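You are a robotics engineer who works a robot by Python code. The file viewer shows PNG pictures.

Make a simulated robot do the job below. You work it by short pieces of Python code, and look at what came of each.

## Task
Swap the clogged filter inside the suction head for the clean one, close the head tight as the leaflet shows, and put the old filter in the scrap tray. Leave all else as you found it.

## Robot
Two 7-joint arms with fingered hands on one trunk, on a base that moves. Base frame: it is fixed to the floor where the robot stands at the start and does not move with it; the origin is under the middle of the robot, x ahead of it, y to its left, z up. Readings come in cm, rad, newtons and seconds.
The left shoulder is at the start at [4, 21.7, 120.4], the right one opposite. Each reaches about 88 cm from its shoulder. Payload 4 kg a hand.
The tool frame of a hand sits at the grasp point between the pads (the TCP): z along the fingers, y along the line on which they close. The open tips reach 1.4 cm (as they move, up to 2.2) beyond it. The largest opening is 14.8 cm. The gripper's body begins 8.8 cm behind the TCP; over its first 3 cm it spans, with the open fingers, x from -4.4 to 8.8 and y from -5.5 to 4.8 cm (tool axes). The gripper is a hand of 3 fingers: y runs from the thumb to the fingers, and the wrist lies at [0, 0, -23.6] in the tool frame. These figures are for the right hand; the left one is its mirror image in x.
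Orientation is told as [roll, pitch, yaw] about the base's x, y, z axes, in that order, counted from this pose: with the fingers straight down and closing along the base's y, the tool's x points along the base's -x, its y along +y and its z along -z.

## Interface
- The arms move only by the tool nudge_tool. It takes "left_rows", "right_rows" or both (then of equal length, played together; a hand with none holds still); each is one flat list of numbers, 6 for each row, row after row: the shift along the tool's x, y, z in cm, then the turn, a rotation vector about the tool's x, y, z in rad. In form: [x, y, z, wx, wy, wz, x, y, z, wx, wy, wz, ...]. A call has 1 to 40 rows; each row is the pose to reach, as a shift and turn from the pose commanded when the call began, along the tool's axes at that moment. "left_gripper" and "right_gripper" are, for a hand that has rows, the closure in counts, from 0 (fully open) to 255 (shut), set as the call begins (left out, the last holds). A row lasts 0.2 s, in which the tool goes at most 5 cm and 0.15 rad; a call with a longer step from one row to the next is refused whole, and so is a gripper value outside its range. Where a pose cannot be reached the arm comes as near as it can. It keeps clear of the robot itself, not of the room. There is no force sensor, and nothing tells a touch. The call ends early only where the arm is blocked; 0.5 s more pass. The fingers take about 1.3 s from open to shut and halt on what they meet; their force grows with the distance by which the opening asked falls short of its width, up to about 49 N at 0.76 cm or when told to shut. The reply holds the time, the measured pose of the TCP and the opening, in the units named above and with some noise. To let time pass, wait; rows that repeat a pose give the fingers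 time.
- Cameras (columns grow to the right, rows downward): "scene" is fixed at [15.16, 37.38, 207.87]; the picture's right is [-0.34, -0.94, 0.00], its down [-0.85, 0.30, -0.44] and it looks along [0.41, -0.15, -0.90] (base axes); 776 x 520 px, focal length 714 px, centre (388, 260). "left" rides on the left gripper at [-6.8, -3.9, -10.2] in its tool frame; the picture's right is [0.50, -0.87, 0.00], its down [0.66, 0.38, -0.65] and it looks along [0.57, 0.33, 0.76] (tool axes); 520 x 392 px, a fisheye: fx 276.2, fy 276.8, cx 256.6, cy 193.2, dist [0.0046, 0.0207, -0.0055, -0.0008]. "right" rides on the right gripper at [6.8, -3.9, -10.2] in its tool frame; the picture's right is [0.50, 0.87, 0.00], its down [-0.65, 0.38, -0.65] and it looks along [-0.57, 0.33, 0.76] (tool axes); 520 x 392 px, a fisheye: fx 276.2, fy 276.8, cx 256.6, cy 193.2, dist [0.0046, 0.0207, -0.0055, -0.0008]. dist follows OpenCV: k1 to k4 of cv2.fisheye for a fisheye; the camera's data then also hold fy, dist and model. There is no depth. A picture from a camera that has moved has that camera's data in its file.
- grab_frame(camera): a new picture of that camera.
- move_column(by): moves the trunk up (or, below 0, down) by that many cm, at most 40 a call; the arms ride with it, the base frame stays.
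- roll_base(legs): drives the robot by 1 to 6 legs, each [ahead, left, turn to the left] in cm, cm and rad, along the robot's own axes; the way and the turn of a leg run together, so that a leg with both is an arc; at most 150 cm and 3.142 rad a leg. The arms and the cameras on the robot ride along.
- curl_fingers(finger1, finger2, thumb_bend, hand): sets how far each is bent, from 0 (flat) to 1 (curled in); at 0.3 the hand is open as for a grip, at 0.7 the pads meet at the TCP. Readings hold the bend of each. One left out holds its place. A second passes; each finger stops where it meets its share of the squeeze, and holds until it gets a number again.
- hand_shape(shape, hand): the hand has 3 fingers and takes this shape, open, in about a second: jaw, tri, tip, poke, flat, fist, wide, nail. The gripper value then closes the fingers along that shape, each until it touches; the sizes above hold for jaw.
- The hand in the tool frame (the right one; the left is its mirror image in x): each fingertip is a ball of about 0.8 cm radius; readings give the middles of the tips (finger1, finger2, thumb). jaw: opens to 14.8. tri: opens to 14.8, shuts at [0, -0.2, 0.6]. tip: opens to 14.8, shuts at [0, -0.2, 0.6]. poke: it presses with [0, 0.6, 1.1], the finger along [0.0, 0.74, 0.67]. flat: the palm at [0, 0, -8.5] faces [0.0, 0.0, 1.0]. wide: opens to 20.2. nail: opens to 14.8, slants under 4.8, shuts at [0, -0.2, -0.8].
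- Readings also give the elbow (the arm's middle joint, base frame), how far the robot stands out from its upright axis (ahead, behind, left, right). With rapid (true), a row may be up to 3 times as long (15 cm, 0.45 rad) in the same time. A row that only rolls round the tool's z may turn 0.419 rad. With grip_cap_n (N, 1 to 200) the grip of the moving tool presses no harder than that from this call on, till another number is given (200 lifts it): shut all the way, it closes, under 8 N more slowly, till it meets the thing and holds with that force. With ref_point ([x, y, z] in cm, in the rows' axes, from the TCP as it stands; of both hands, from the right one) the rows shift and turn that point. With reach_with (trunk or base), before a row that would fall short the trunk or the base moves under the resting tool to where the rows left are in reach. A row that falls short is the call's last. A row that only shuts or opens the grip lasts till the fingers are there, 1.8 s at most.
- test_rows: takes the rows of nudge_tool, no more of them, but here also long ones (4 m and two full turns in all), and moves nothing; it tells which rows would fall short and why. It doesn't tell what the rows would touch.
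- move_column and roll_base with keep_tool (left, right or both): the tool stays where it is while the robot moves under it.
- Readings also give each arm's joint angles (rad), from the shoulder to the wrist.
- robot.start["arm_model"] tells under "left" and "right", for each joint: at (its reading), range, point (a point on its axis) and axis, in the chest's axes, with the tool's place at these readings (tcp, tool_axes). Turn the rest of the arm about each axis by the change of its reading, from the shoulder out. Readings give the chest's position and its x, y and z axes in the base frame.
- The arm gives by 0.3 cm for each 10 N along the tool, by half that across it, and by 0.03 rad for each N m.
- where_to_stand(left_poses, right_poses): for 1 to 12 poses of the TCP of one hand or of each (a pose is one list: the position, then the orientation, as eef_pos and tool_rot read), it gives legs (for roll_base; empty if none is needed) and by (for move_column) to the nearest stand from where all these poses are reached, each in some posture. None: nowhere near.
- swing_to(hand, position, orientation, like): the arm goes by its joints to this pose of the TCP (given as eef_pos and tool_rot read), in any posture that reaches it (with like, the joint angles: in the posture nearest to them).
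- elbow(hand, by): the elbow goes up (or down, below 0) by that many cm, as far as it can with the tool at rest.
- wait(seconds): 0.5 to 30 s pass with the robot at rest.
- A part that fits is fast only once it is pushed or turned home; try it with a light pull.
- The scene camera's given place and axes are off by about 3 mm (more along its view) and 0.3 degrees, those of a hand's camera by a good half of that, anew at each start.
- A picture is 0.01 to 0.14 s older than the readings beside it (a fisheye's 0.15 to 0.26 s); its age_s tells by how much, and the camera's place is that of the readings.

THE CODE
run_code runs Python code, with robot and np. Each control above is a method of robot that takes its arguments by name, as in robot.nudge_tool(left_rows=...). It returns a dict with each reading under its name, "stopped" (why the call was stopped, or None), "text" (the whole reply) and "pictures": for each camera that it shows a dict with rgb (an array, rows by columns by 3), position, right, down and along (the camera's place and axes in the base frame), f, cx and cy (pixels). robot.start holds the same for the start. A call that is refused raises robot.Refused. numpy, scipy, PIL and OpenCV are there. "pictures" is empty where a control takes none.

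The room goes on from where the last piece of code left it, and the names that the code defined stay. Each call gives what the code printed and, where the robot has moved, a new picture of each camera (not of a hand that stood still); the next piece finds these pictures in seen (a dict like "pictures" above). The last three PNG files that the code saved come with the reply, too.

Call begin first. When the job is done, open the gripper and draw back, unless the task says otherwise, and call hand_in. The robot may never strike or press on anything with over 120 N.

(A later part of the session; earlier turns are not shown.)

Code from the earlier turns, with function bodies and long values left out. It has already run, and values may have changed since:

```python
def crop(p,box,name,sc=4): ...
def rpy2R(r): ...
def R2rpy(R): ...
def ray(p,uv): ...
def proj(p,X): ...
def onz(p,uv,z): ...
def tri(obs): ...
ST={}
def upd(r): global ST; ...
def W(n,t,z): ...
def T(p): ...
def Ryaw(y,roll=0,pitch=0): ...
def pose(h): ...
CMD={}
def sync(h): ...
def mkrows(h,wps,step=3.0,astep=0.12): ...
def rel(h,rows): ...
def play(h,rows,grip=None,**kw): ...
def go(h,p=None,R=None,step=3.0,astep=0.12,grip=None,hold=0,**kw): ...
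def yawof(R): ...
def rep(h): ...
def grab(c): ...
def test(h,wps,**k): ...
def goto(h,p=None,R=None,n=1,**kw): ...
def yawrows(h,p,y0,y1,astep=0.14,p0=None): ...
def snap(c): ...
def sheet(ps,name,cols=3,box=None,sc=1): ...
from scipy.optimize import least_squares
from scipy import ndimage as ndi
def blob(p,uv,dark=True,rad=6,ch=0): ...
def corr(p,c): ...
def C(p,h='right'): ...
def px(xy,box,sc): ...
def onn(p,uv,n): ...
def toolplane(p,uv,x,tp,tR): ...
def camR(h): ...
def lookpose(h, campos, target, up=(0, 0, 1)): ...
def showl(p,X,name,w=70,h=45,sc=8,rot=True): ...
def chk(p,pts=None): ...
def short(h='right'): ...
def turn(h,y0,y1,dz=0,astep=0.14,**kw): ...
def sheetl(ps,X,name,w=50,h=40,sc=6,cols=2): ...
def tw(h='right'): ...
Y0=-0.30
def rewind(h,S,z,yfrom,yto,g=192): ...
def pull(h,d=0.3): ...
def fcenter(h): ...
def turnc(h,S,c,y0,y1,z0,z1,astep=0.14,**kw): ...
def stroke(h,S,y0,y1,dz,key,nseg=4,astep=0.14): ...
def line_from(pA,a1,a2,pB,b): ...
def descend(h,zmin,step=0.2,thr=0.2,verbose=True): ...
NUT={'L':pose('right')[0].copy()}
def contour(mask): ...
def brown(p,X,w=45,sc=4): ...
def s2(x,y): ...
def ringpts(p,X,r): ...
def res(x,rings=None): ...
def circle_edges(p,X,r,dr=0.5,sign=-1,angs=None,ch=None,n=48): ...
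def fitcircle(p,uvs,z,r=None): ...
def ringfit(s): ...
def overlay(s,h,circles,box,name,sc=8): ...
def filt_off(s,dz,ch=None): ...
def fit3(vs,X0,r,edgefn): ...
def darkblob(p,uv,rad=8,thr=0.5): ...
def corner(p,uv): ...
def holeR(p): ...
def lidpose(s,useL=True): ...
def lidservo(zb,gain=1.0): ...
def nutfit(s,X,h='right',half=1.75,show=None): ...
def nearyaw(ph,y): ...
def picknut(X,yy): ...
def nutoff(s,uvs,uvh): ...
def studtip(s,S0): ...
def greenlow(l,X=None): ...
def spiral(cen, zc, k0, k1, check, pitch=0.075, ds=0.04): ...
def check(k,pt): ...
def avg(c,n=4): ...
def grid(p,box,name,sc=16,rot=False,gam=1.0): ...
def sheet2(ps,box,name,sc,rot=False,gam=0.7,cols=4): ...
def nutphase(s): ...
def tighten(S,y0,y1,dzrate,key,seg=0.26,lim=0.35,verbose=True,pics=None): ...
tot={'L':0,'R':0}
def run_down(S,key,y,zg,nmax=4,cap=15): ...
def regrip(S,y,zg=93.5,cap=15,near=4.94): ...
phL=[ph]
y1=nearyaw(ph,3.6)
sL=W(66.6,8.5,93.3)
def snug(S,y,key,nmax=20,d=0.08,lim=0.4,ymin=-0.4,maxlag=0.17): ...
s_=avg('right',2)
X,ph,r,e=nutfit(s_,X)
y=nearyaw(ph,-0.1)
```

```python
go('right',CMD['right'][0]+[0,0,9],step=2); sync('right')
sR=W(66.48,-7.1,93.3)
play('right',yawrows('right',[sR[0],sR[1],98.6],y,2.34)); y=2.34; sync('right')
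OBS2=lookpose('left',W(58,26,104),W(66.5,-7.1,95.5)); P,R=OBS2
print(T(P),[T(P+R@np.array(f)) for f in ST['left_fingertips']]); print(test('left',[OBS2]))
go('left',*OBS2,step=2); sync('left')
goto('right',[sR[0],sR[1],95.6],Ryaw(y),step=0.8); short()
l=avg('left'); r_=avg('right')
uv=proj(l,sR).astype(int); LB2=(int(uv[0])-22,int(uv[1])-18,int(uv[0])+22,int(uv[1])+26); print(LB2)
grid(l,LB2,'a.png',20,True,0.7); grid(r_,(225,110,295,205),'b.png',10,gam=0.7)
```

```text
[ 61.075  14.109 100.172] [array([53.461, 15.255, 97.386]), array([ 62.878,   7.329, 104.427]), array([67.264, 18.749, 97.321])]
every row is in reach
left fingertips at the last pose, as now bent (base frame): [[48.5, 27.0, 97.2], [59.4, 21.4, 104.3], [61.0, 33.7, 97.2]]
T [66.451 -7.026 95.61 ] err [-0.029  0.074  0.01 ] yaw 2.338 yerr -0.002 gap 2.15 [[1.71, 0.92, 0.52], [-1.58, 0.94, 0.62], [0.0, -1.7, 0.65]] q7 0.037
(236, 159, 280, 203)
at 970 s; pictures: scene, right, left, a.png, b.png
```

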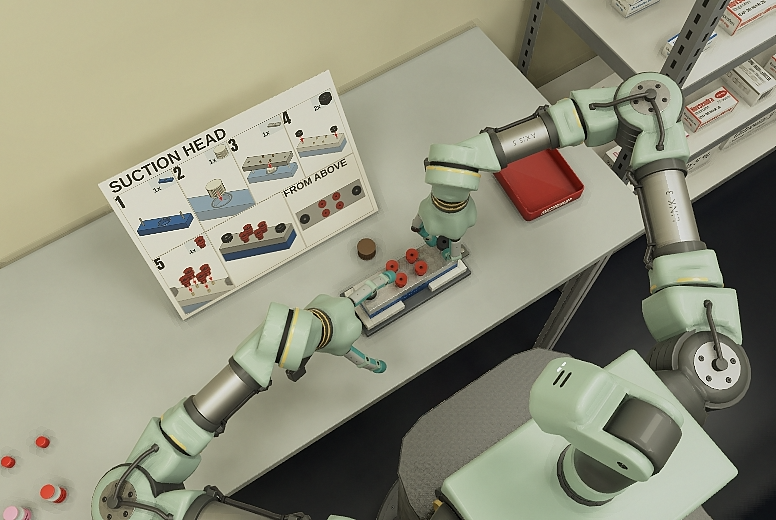

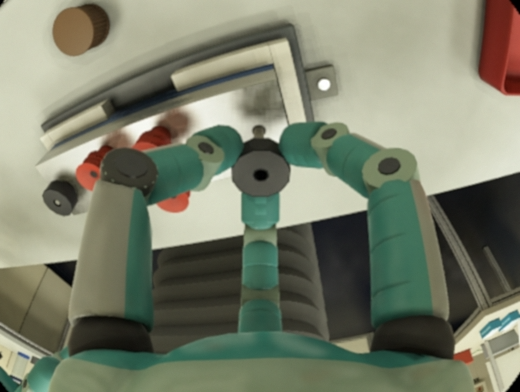

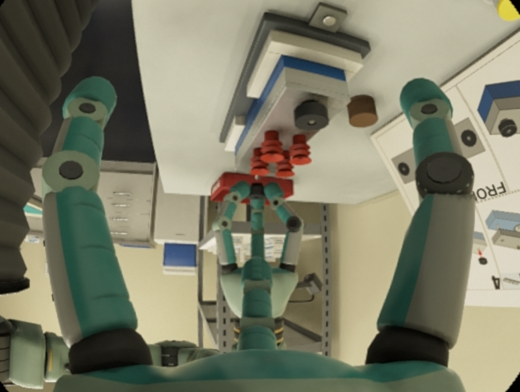

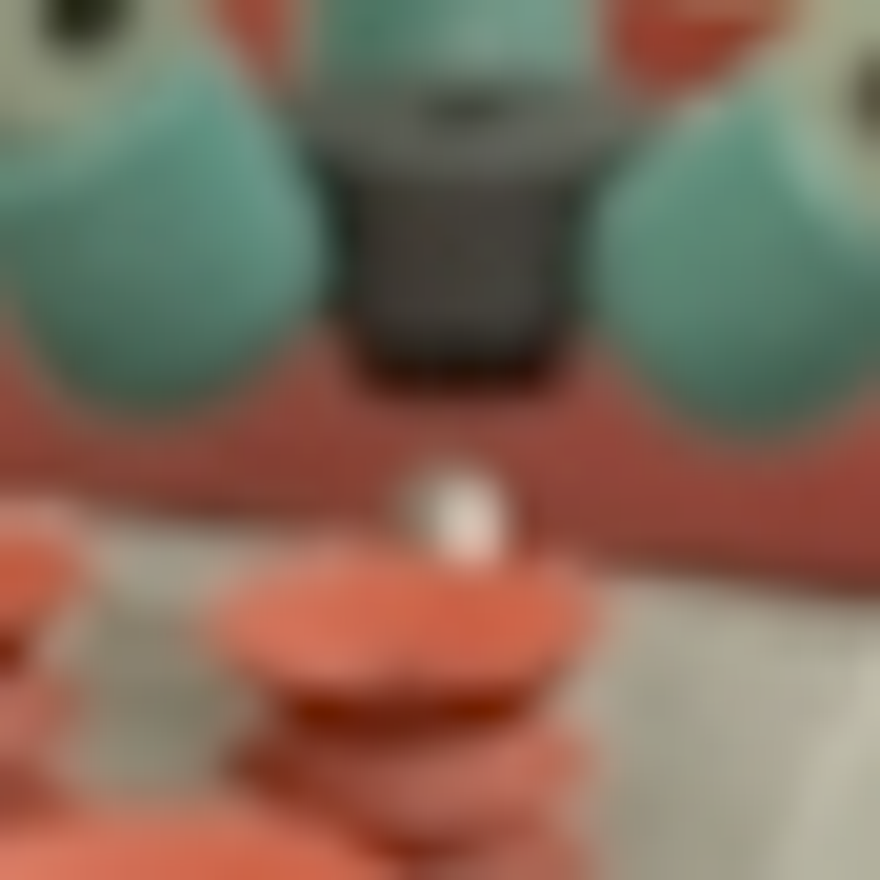

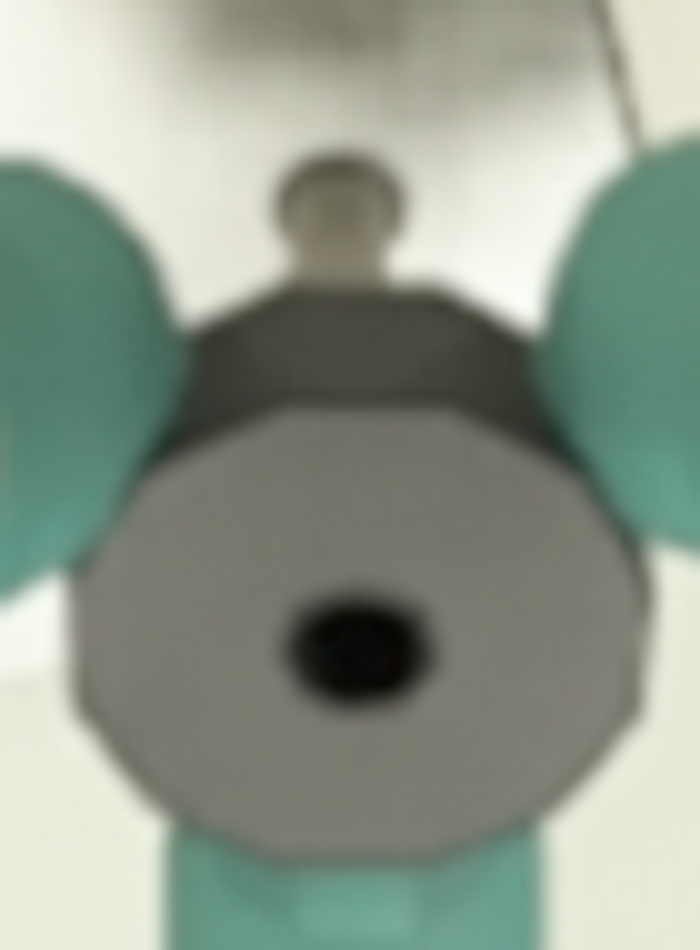

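```python
go('right',CMD['right'][0]+W(0.01,0.09,-0.3),step=0.2,hold=2); short()
l=avg('left'); r_=avg('right'); grid(l,LB2,'a.png',20,True,0.7); grid(r_,(225,110,295,205),'b.png',10,gam=0.7)
```

```text
T [66.352 -7.136 95.31 ] err [-0.138 -0.126  0.01 ] yaw 2.338 yerr -0.002 gap 2.15 [[1.69, 1.08, 0.48], [-1.58, 0.94, 0.62], [0.0, -1.7, 0.65]] q7 0.044
at 972 s; pictures: scene, right, a.png, b.png
```

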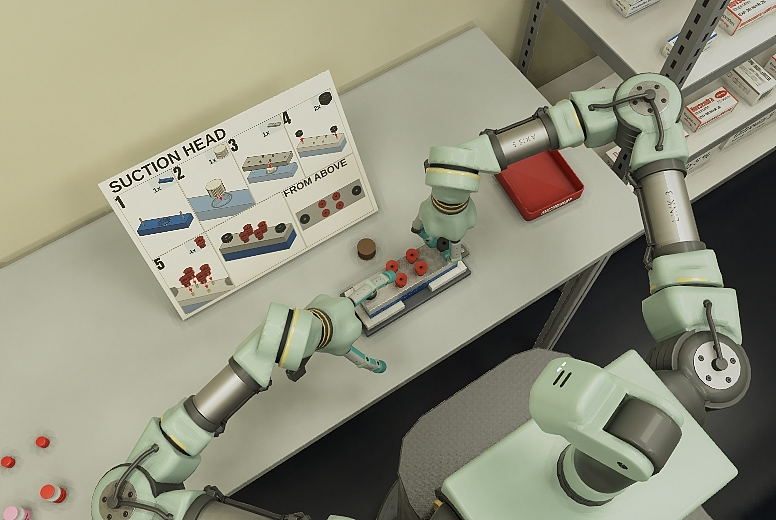

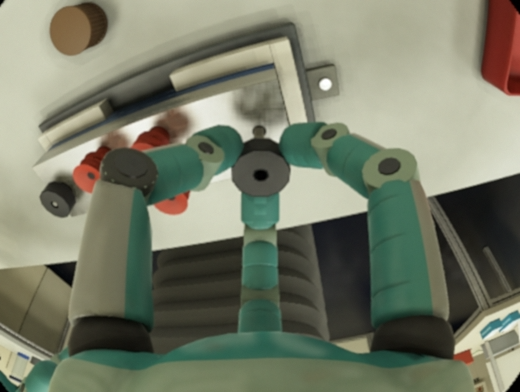

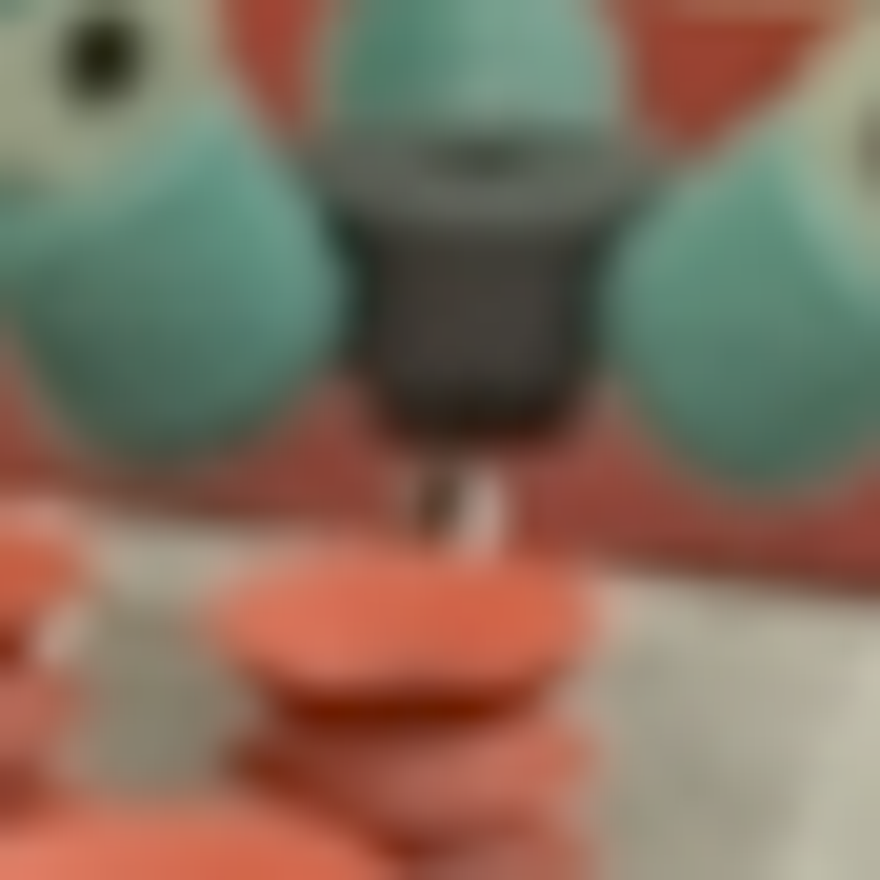

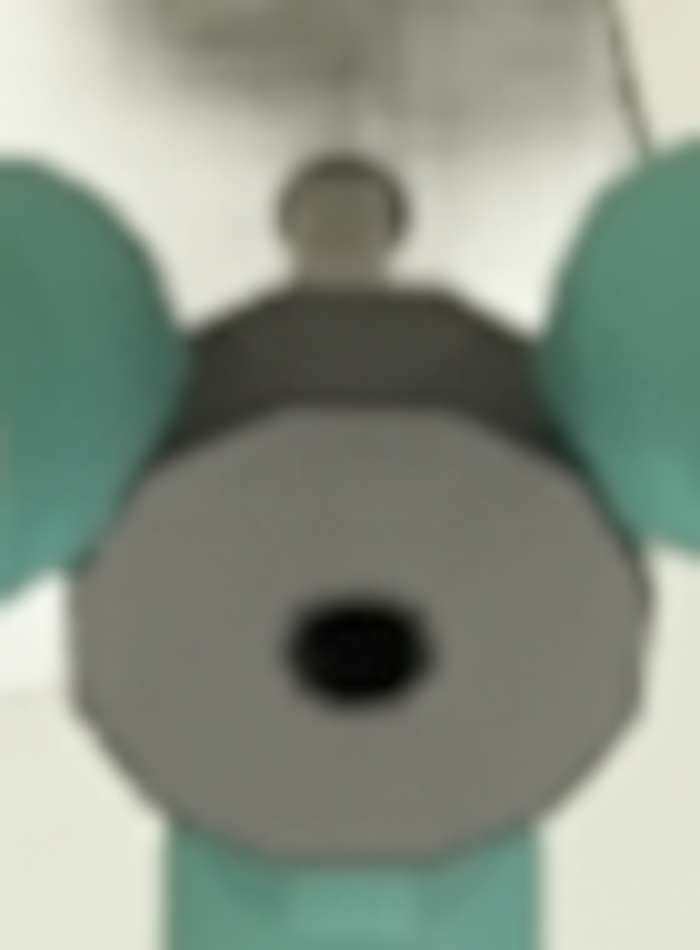

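```python
go('right',CMD['right'][0]+W(0.11,0.06,0),step=0.2,hold=2); short()
l=avg('left'); r_=avg('right'); grid(l,LB2,'a.png',20,True,0.7); grid(r_,(225,110,295,205),'b.png',10,gam=0.7)
```

```text
T [66.396 -6.951 95.37 ] err [-0.204 -0.001  0.07 ] yaw 2.338 yerr -0.002 gap 2.16 [[1.59, 1.12, 0.44], [-1.63, 0.89, 0.6], [0.0, -1.7, 0.65]] q7 0.038
at 973 s; pictures: scene, a.png, b.png
```

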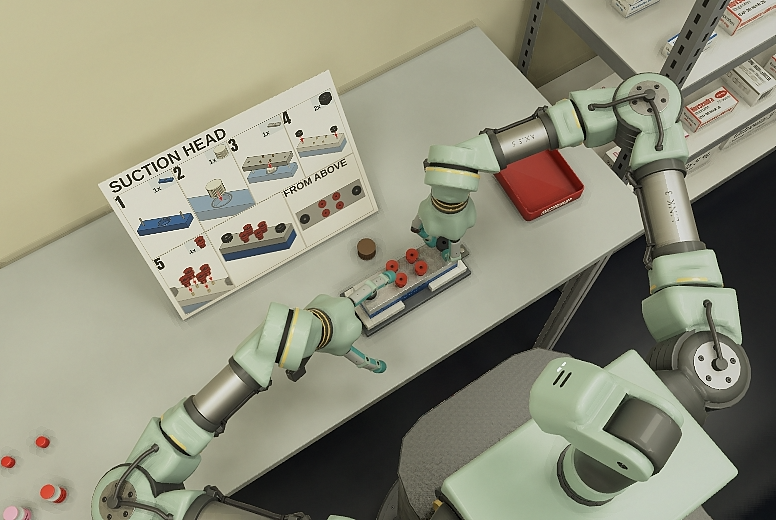

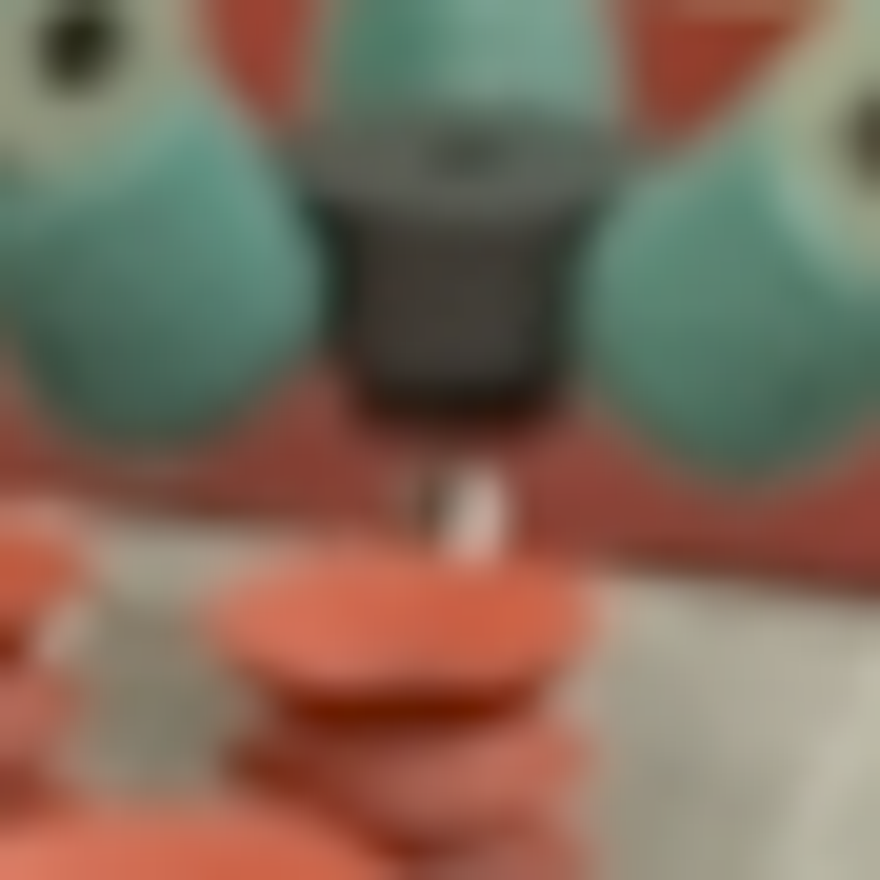

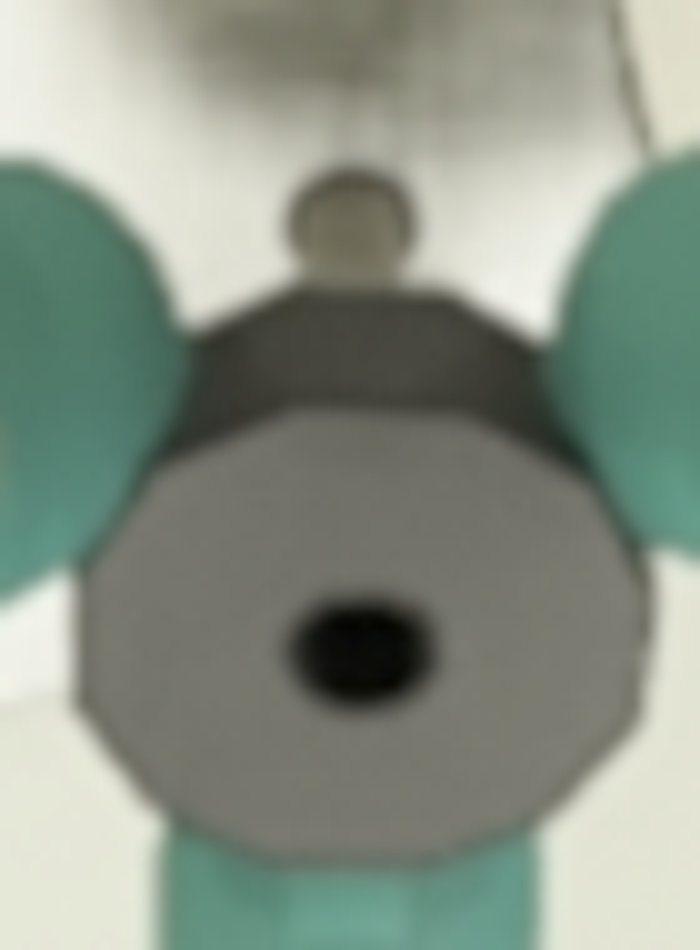

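```python
go('right',CMD['right'][0]+W(0.02,0.04,0),hold=1); ls=[avg('left',2)]; rs=[avg('right',2)]
for i in range(3):
    go('right',CMD['right'][0]-[0,0,0.25],step=0.13,hold=1); short(); ls.append(avg('left',2)); rs.append(avg('right',2))
sheet2(ls,LB2,'a.png',9,True); sheet2(rs,(225,110,295,205),'b.png',5.6)
```

```text
T [66.577 -7.015 95.07 ] err [-0.043 -0.105  0.02 ] yaw 2.338 yerr -0.002 gap 2.11 [[1.68, 1.01, 0.63], [-1.59, 1.04, 0.58], [0.0, -1.7, 0.65]] q7 0.044
T [66.405 -6.871 94.96 ] err [-0.215  0.039  0.16 ] yaw 2.338 yerr -0.002 gap 2.21 [[1.74, 0.99, 0.51], [-1.59, 1.04, 0.58], [0.0, -1.7, 0.65]] q7 0.045
T [66.66 -6.88 94.77] err [0.04 0.03 0.22] yaw 2.338 yerr -0.002 gap 2.21 [[1.74, 0.99, 0.51], [-1.59, 1.04, 0.58], [0.0, -1.7, 0.65]] q7 0.045
at 981 s; pictures: scene, right, a.png, b.png
```

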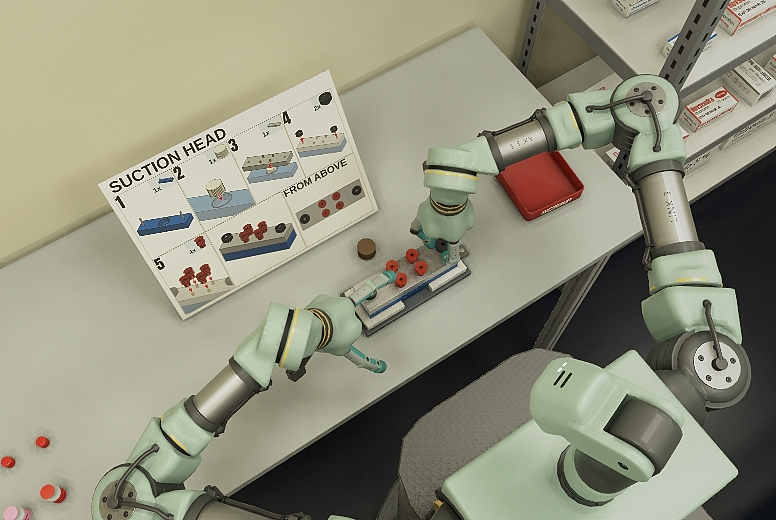

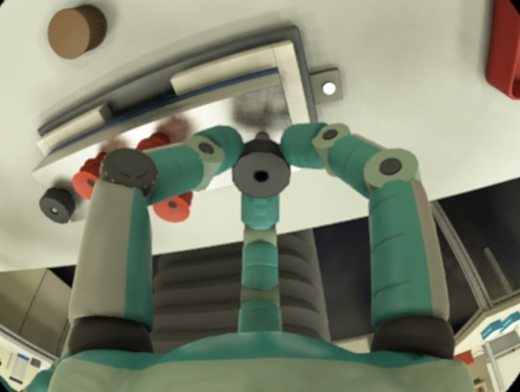

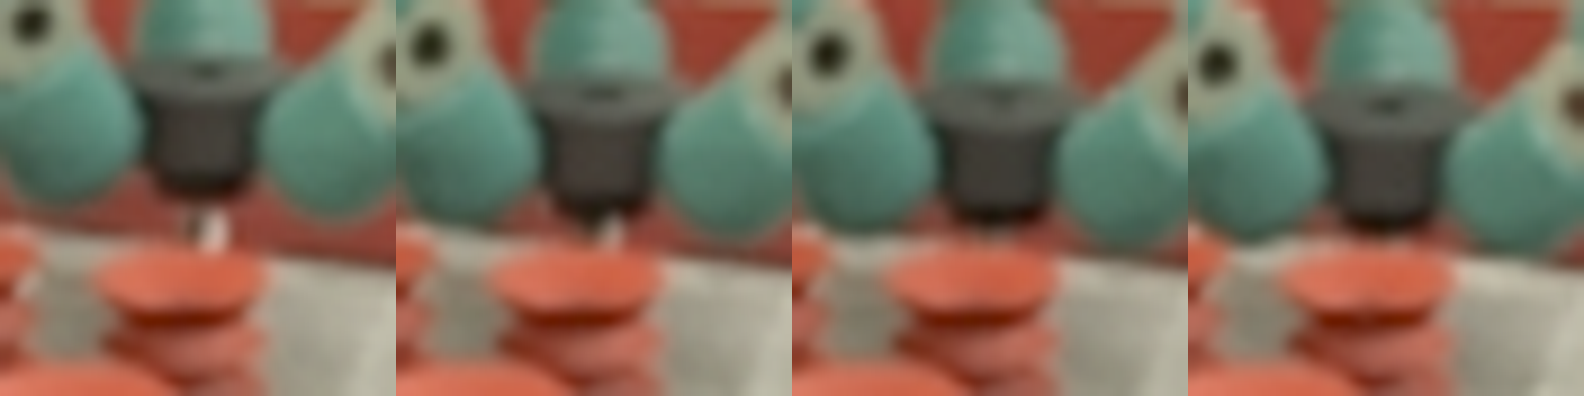

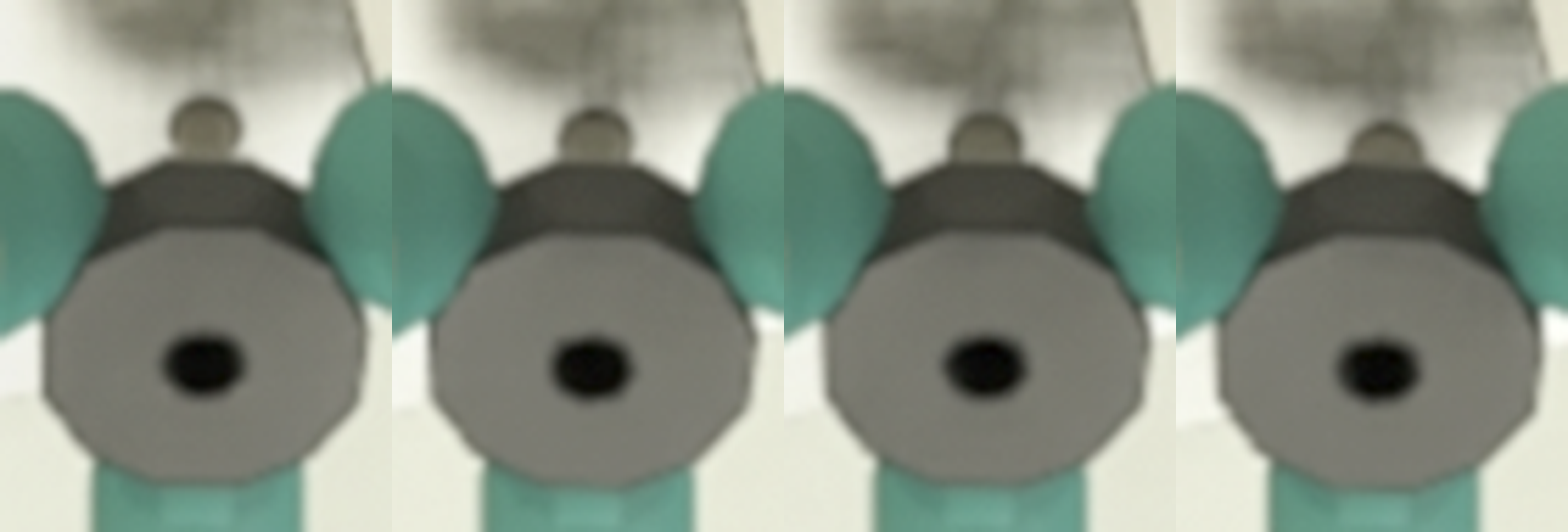

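```python
go('right',CMD['right'][0]+W(-0.03,-0.06,0),hold=1); short(); ls=[avg('left',2)]; rs=[avg('right',2)]
for i in range(3):
    go('right',CMD['right'][0]-[0,0,0.2],step=0.1,hold=1); short(); ls.append(avg('left',2)); rs.append(avg('right',2))
    if (pose('right')[0]-CMD['right'][0])[2]>0.36: break
sheet2(ls,LB2,'a.png',9,True); sheet2(rs,(225,110,295,205),'b.png',5.6)
```

```text
T [66.529 -6.911 94.67 ] err [-0.061  0.059  0.12 ] yaw 2.340 yerr 0.000 gap 2.22 [[1.74, 0.99, 0.51], [-1.59, 1.04, 0.58], [0.0, -1.7, 0.65]] q7 0.047
T [66.521 -7.073 94.46 ] err [-0.069 -0.103  0.11 ] yaw 2.338 yerr -0.002 gap 2.22 [[1.74, 0.99, 0.51], [-1.59, 1.04, 0.58], [0.0, -1.7, 0.65]] q7 0.049
T [66.472 -7.021 94.3  ] err [-0.118 -0.051  0.15 ] yaw 2.338 yerr -0.002 gap 2.24 [[1.74, 0.99, 0.51], [-1.61, 1.01, 0.53], [0.02, -1.8, 0.64]] q7 0.054
T [66.349 -7.104 93.99 ] err [-0.241 -0.134  0.04 ] yaw 2.338 yerr -0.002 gap 2.24 [[1.74, 0.99, 0.51], [-1.56, 0.98, 0.65], [-0.01, -1.76, 0.58]] q7 0.054
at 990 s; pictures: scene, right, a.png, b.png
```

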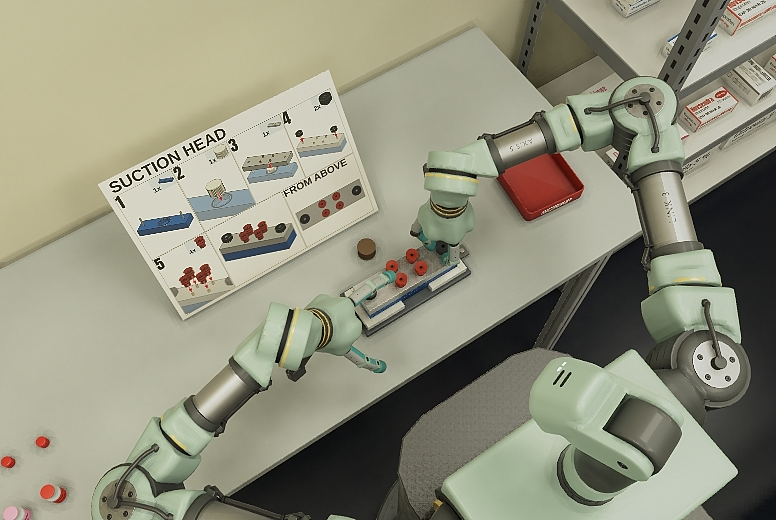

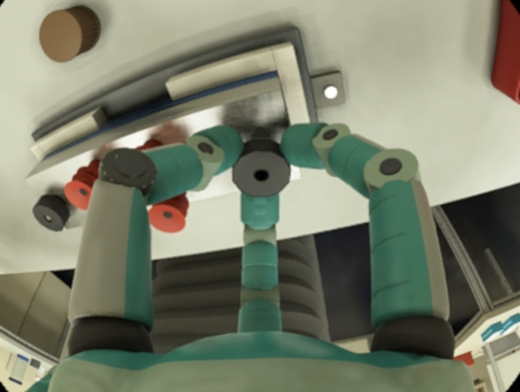

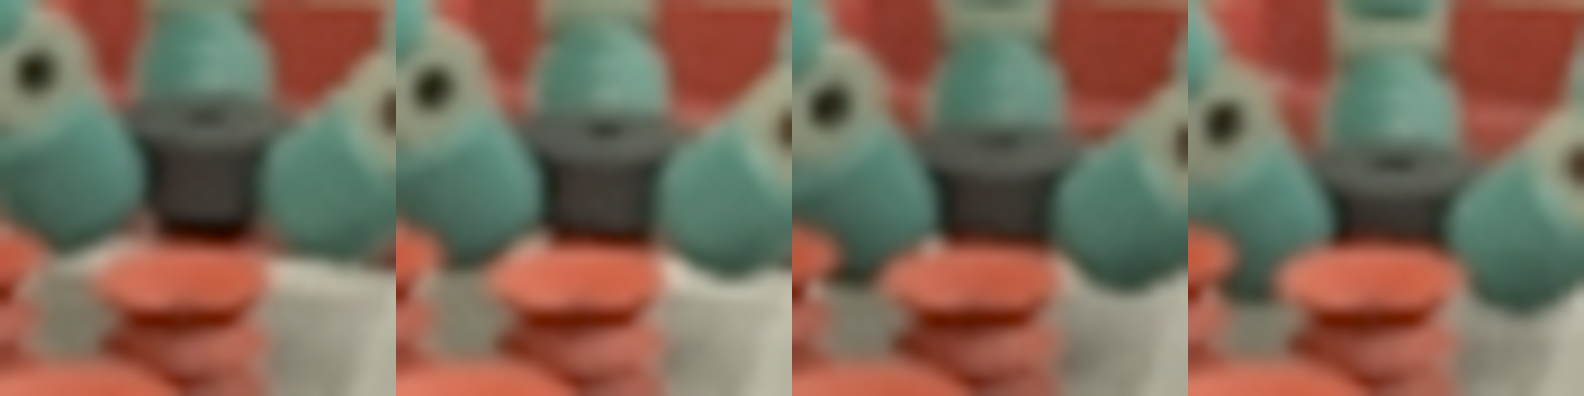

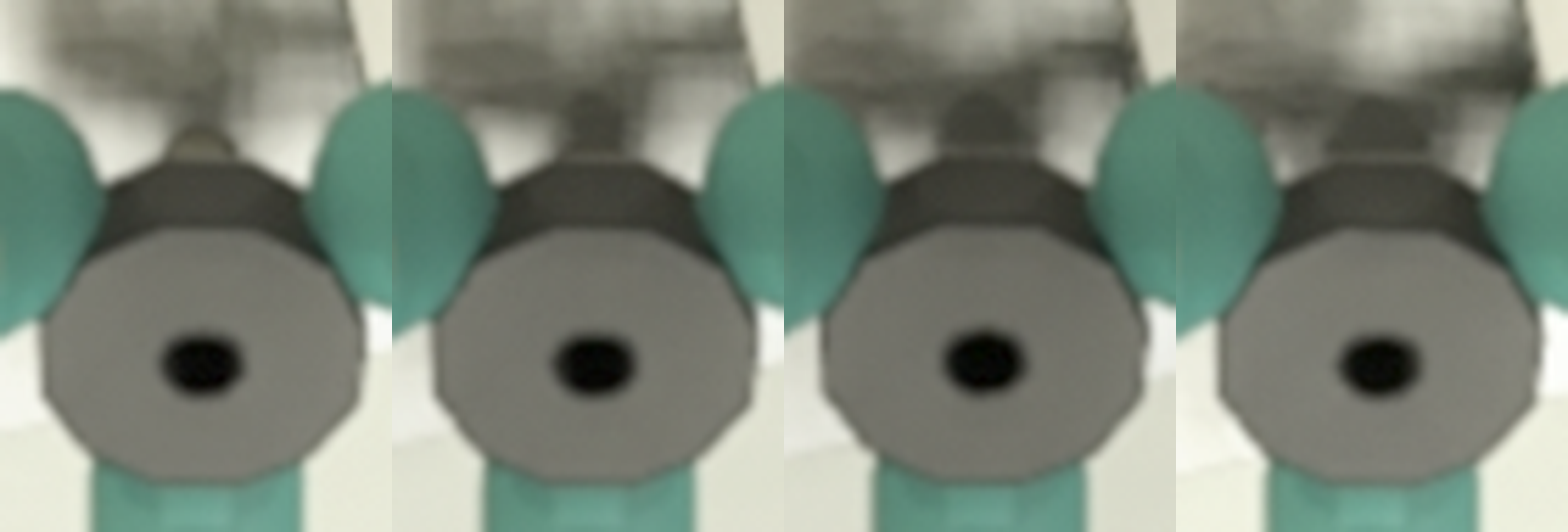

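```python
go('left',OBS2[0]+W(-1,6,1),OBS2[1],step=2); sync('left')
for i in range(3):
    go('right',CMD['right'][0]-[0,0,0.17],step=0.1,hold=1); short()
    if (pose('right')[0]-CMD['right'][0])[2]>0.28: break
a0=avg('right',2)
S=CMD['right'][0]+CMD['right'][1]@fcenter('right')
y,ok=tighten(S,y,-0.3,0.02,'R'); short()
a=avg('right',2)
dz=pull('right',0.5); b=avg('right',2)
go('right',CMD['right'][0]-[0,0,0.35],step=0.2)
sheet2([a0,a,b],(215,100,305,205),'b.png',5.5,cols=3)
```

```text
T [66.549 -6.916 93.81 ] err [-0.041  0.054  0.03 ] yaw 2.338 yerr -0.002 gap 2.28 [[1.74, 0.99, 0.51], [-1.56, 0.98, 0.65], [-0.01, -1.76, 0.58]] q7 0.059
T [66.409 -7.026 93.66 ] err [-0.181 -0.056  0.05 ] yaw 2.338 yerr -0.002 gap 2.28 [[1.74, 0.99, 0.51], [-1.56, 0.98, 0.65], [-0.01, -1.76, 0.58]] q7 0.059
T [66.395 -7.043 93.63 ] err [-0.195 -0.073  0.19 ] yaw 2.340 yerr 0.000 gap 2.3 [[1.74, 0.99, 0.51], [-1.66, 1.0, 0.52], [-0.01, -1.76, 0.58]] q7 0.059
2.10:ph-0.03 tw-0.01,-0.04 | 1.86:ph-0.00 tw-0.01,-0.04 | 1.62:ph-0.00 tw-0.01,-0.04 | 1.38:ph-0.00 tw-0.01,0.08 | 1.14:ph-0.01 tw-0.01,0.08 | 0.90:ph0.02 tw0.02,0.05 | 0.66:ph0.02 tw0.02,0.05 | 0.42:ph0.02 tw0.02,0.05 | 0.18:ph0.01 tw0.03,-0.09 | -0.06:ph0.01 tw0.05,-0.09 | -0.30:ph0.01 tw0.05,-0.09
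T [66.367 -7.201 93.61 ] err [-0.141  0.041  0.223] yaw -0.296 yerr 0.004 gap 2.26 [[1.59, 0.98, 0.46], [-1.59, 1.02, 0.61], [0.02, -1.83, 0.66]] q7 2.512
pull 93.61 93.7 0.09000000000000341
at 1012 s; pictures: scene, right, left, b.png
```

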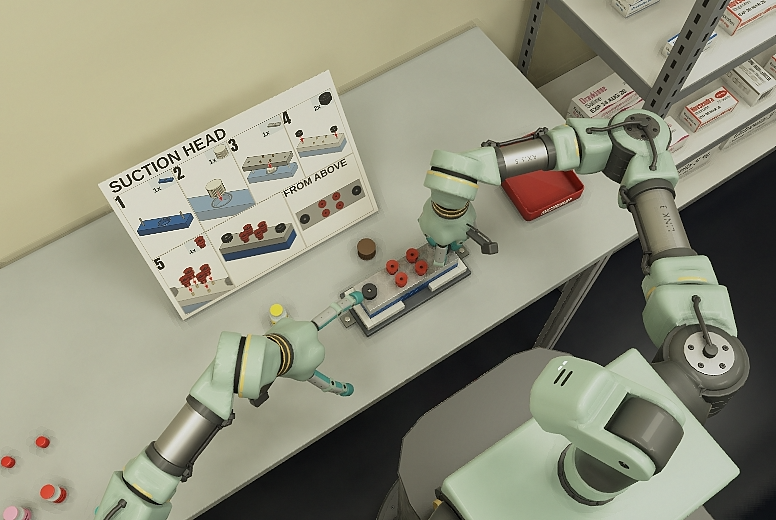

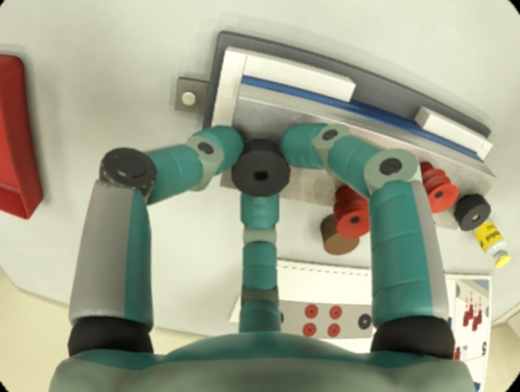

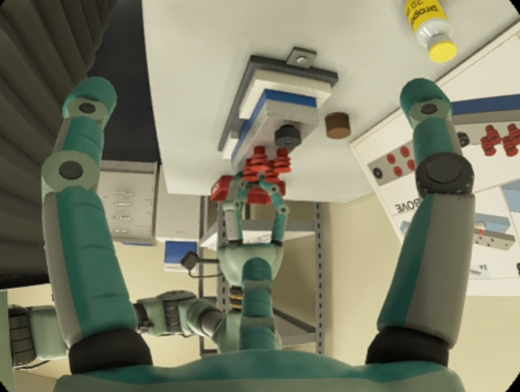

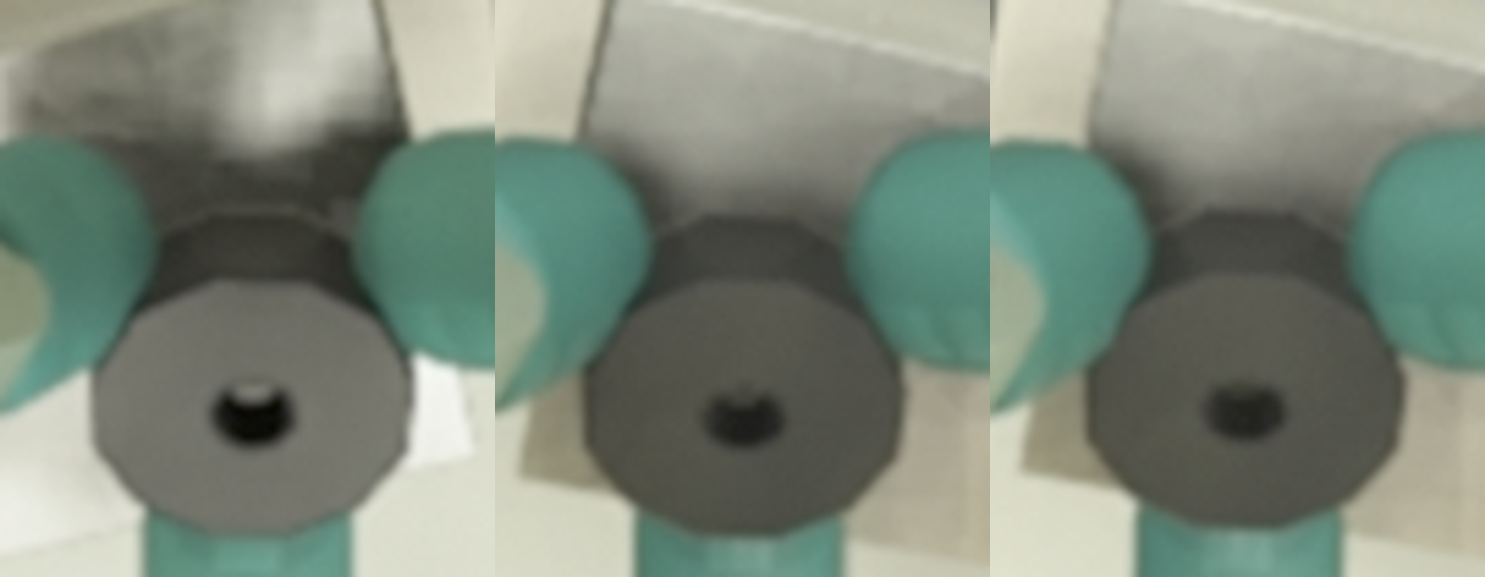

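```python
sR=W(66.46,-7.06,93.3)
y,ok,pics=run_down(sR,'R',y,93.75,nmax=4)
sheet2(pics,(205,110,315,205),'b.png',4,cols=4)
```

```text
T [66.421 -6.936 93.67 ] err [-0.039  0.124 -0.08 ] yaw -1.392 yerr 0.003 gap 2.09 [[1.49, 0.92, 0.64], [-1.82, 0.93, 0.62], [0.0, -1.98, 0.58]] q7 -2.424
phase at grip -0.035898267059289724
4.64:ph0.04 tw0.05,0.10 | 4.39:ph0.02 tw0.05,0.10 | 4.14:ph0.03 tw0.05,0.10 | 3.89:ph-0.02 tw-0.13,0.10 | 3.64:ph-0.01 tw-0.13,0.10 | 3.39:ph0.00 tw-0.13,0.10 | 3.14:ph-0.02 tw-0.13,0.10 | 2.89:ph-0.02 tw-0.13,0.10 | 2.64:ph-0.02 tw-0.07,0.10 | 2.39:ph-0.05 tw-0.07,0.05 | 2.15:ph-0.04 tw-0.07,0.05 | 1.90:ph-0.05 tw-0.07,0.05 | 1.65:ph-0.05 tw-0.07,0.05 | 1.40:ph-0.01 tw-0.06,0.12 | 1.15:ph-0.03 tw-0.04,0.07 | 0.90:ph-0.06 tw-0.04,0.07 | 0.65:ph-0.06 tw-0.04,0.07 | 0.40:ph-0.01 tw-0.16,0.07 | 0.15:ph-0.02 tw-0.16,0.16 | -0.10:ph-0.02 tw-0.16,0.16 | -0.35:ph-0.04 tw-0.16,0.14
T [66.326 -7.202 93.43 ] err [ 0.003 -0.256 -0.215] yaw -0.348 yerr 0.000 gap 2.17 [[1.54, 0.71, 0.49], [-1.78, 0.87, 0.61], [-0.02, -1.92, 0.63]] q7 2.541
{'L': np.float64(-27.147199999999923), 'R': np.float64(-7.876)}
T [66.456 -7.047 93.55 ] err [-0.004  0.013 -0.1  ] yaw -1.352 yerr -0.000 gap 2.17 [[1.54, 0.87, 0.63], [-1.69, 1.08, 0.57], [-0.01, -1.92, 0.6]] q7 -2.466
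phase at grip 0.00034952614967564966
4.68:ph-0.07 tw-0.15,-0.16 | 4.43:ph-0.04 tw-0.15,0.04 | 4.18:ph-0.02 tw-0.15,0.04 | 3.93:ph-0.02 tw0.11,-0.05 | 3.68:ph-0.01 tw0.11,-0.05 | 3.44:ph-0.01 tw0.11,-0.05 | 3.19:ph0.00 tw0.11,0.02 | 2.94:ph-0.02 tw0.11,0.02 | 2.69:ph-0.06 tw-0.11,0.02 | 2.44:ph-0.04 tw0.03,0.02 | 2.19:ph-0.08 tw-0.06,0.02 | 1.94:ph-0.02 tw0.06,0.02 | 1.69:ph-0.03 tw-0.08,0.02 | 1.44:ph-0.04 tw-0.08,0.02 | 1.19:ph-0.04 tw-0.08,0.02 | 0.94:ph-0.04 tw-0.08,0.02 | 0.69:ph-0.05 tw-0.08,0.02 | 0.44:ph-0.06 tw-0.08,0.02 | 0.19:ph-0.05 tw-0.08,0.02 | -0.06:ph-0.07 tw-0.08,0.02 | -0.30:ph-0.05 tw-0.04,0.14
T [66.389 -6.98  93.6  ] err [0.056 0.017 0.055] yaw -0.308 yerr -0.003 gap 2.17 [[1.42, 0.77, 0.55], [-1.71, 0.82, 0.5], [-0.03, -1.91, 0.6]] q7 2.489
{'L': np.float64(-27.147199999999923), 'R': np.float64(-13.111999999999984)}
T [66.356 -7.075 93.49 ] err [-0.104 -0.015 -0.06 ] yaw -1.281 yerr -0.005 gap 2.1 [[1.58, 0.87, 0.67], [-1.72, 1.01, 0.65], [0.01, -1.61, 0.67]] q7 -2.541
phase at grip 0.0017956554161041027
4.76:ph0.03 tw0.14,0.09 | 4.51:ph0.05 tw0.14,0.09 | 4.26:ph0.04 tw0.14,0.09 | 4.01:ph-0.12 tw0.14,0.09
RESIST at 4.010053480237157 tot -14.109333333333314 [ 0.138  0.092 -0.02 ] [-0.002  0.105  0.02 ]
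T [66.373 -6.75  93.55 ] err [-0.002  0.105  0.02 ] yaw -2.279 yerr -0.006 gap 2.23 [[1.56, 1.06, 0.5], [-1.83, 0.95, 0.67], [-0.02, -1.65, 0.52]] q7 -1.567
{'L': np.float64(-27.147199999999923), 'R': np.float64(-14.109333333333314)}
at 1099 s; pictures: scene, right, b.png
```

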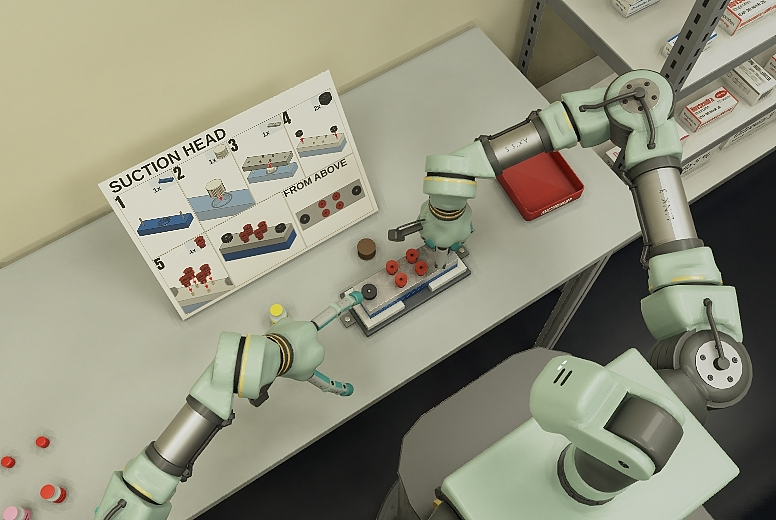

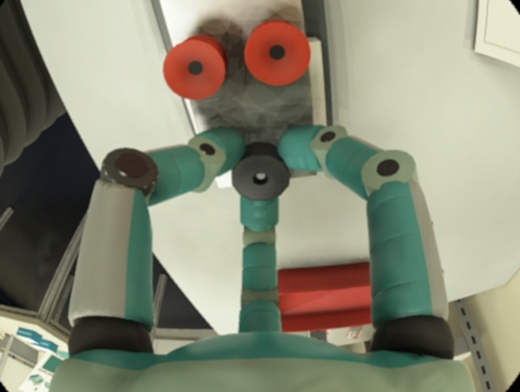

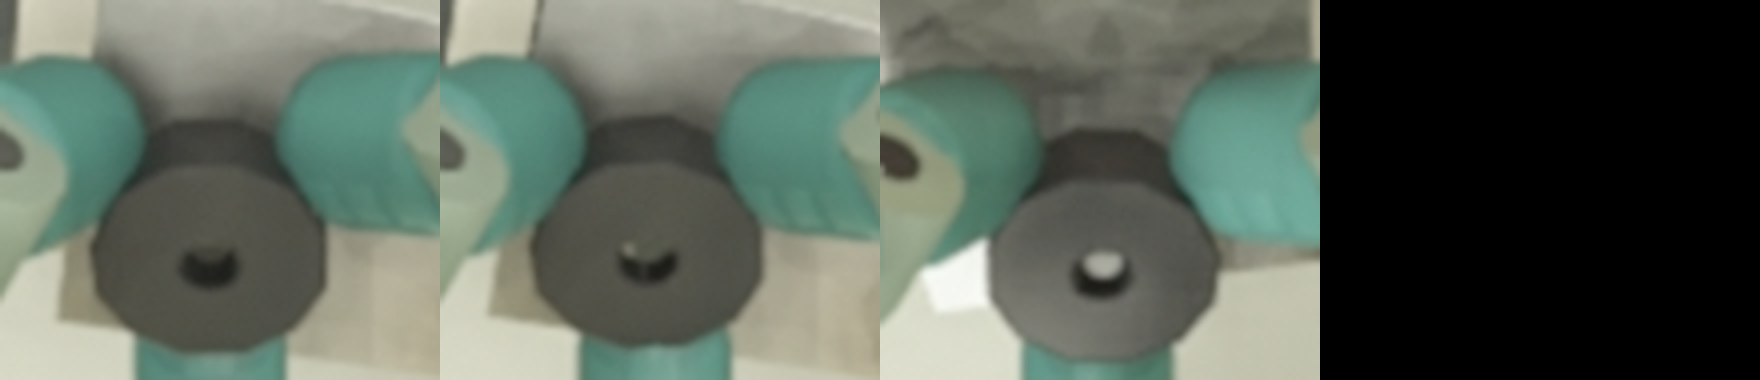

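```python
def nutphase(s):
    p=dict(s); p['position']=np.array([6.8,-3.9,-10.2]); p['right']=np.array([0.5,0.866,0]); p['along']=np.array([-0.566,0.327,0.757]); p['down']=np.cross(p['along'],p['right'])
    g=ndi.gaussian_filter(s['rgb'][...,1].astype(float),0.5); a0=np.arctan2(3.9,-6.8); res=[]
    hc=darkblob(s,(260,174),rad=11,thr=0.6)
    for v0 in (hc[1]-1.5,172.5):
        X=onz(p,(hc[0],v0),-0.08)
        for it in range(2):
            Q=[]
            for a in a0+np.linspace(-1.45,1.45,70):
                dr=0.35 if it==0 else 0.15
                rs=np.linspace(1.36-dr,1.36+dr,41); P=X+np.outer(rs,[np.cos(a),np.sin(a),0]); uv=proj(p,P)
                v=ndi.map_coordinates(g,[uv[:,1],uv[:,0]],order=1); d=np.gradient(v); k=d.argmax()
                if 0<k<40 and d[k]>0.15: Q.append(P[k,:2])
            Q=np.array(Q); best=None
            if len(Q)<10: break
            for ph in np.linspace(0,np.pi/6,4,endpoint=False):
                def f(x):
                    d=Q-x[:2]; a=np.arctan2(d[:,1],d[:,0]); b=(a-x[2]+np.pi/12)%(np.pi/6)-np.pi/12
                    return np.r_[np.linalg.norm(d,axis=1)*np.cos(b)-x[3],(x[3]-1.335)*0.5]
                so=least_squares(f,[X[0],X[1],ph,1.335],loss='cauchy',f_scale=0.02)
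                if best is None or so.cost<best.cost: best=so
            X=np.array([best.x[0],best.x[1],X[2]])
        if best is not None: res.append(((np.abs(best.fun)<0.015).sum(),(best.x[2]+np.pi/12)%(np.pi/6)-np.pi/12))
    return max(res)[1]
print([round(nutphase(p),2) for p in pics])
y,ok=tighten(sR,y,-0.23,0.02,'R'); short(); print(tot); pics=[avg('right',2)]
if ok:
    y,ok,p2=run_down(sR,'R',y,93.6,nmax=1); pics+=p2
sheet2(pics,(205,110,315,205),'b.png',5,cols=2)
```

```text
[np.float64(-0.07), np.float64(-0.05), np.float64(0.04)]
3.76:ph0.04 tw0.14,-0.13 | 3.51:ph0.01 tw0.14,-0.13 | 3.26:ph0.05 tw0.14,-0.13 | 3.01:ph0.05 tw0.21,-0.13 | 2.76:ph-0.02 tw0.17,-0.13 | 2.51:ph0.00 tw0.02,-0.11 | 2.26:ph-0.01 tw0.02,-0.11 | 2.01:ph0.05 tw0.02,-0.11 | 1.77:ph0.04 tw0.12,-0.11 | 1.52:ph0.04 tw0.12,-0.07 | 1.27:ph-0.05 tw0.12,-0.07 | 1.02:ph0.02 tw0.12,-0.07 | 0.77:ph-0.00 tw0.04,-0.07 | 0.52:ph-0.01 tw0.04,-0.07 | 0.27:ph0.03 tw0.04,-0.01 | 0.02:ph0.01 tw0.18,-0.01 | -0.23:ph0.02 tw0.09,-0.01
T [66.308 -7.105 93.47 ] err [0.004 0.142 0.025] yaw -0.235 yerr -0.005 gap 2.21 [[1.61, 1.03, 0.5], [-1.64, 0.96, 0.52], [-0.05, -1.72, 0.65]] q7 2.407
{'L': np.float64(-27.147199999999923), 'R': np.float64(-18.349386813570483)}
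T [66.45  -6.984 93.37 ] err [-0.01   0.076 -0.23 ] yaw -1.322 yerr 0.001 gap 2.28 [[1.59, 0.88, 0.47], [-1.63, 0.97, 0.64], [-0.01, -1.89, 0.61]] q7 -2.506
phase at grip -0.06042956164715832
4.71:ph0.02 tw0.03,-0.01 | 4.46:ph0.00 tw-0.11,-0.01 | 4.21:ph0.02 tw-0.11,-0.08 | 3.96:ph0.07 tw-0.12,0.07 | 3.71:ph0.03 tw0.01,0.07 | 3.46:ph0.03 tw0.01,0.07 | 3.22:ph0.08 tw-0.14,0.07 | 2.97:ph0.05 tw-0.07,0.07 | 2.72:ph0.04 tw-0.05,0.07 | 2.47:ph0.02 tw-0.10,0.07 | 2.22:ph0.04 tw-0.10,0.07 | 1.97:ph0.01 tw-0.10,0.04 | 1.72:ph0.05 tw-0.10,0.09 | 1.47:ph0.08 tw-0.10,0.09 | 1.22:ph0.03 tw-0.10,0.09 | 0.97:ph0.05 tw-0.10,0.00 | 0.72:ph0.05 tw-0.10,0.07 | 0.47:ph0.01 tw-0.10,0.05 | 0.22:ph0.02 tw-0.10,0.05 | -0.03:ph0.02 tw-0.10,0.11 | -0.28:ph0.06 tw-0.10,0.11
T [66.332 -7.007 93.43 ] err [-0.09   0.019 -0.065] yaw -0.272 yerr 0.003 gap 2.12 [[1.47, 0.73, 0.66], [-1.7, 0.86, 0.56], [0.02, -2.04, 0.6]] q7 2.428
{'L': np.float64(-27.147199999999923), 'R': np.float64(-23.585386813570466)}
at 1152 s; pictures: scene, right, b.png
```

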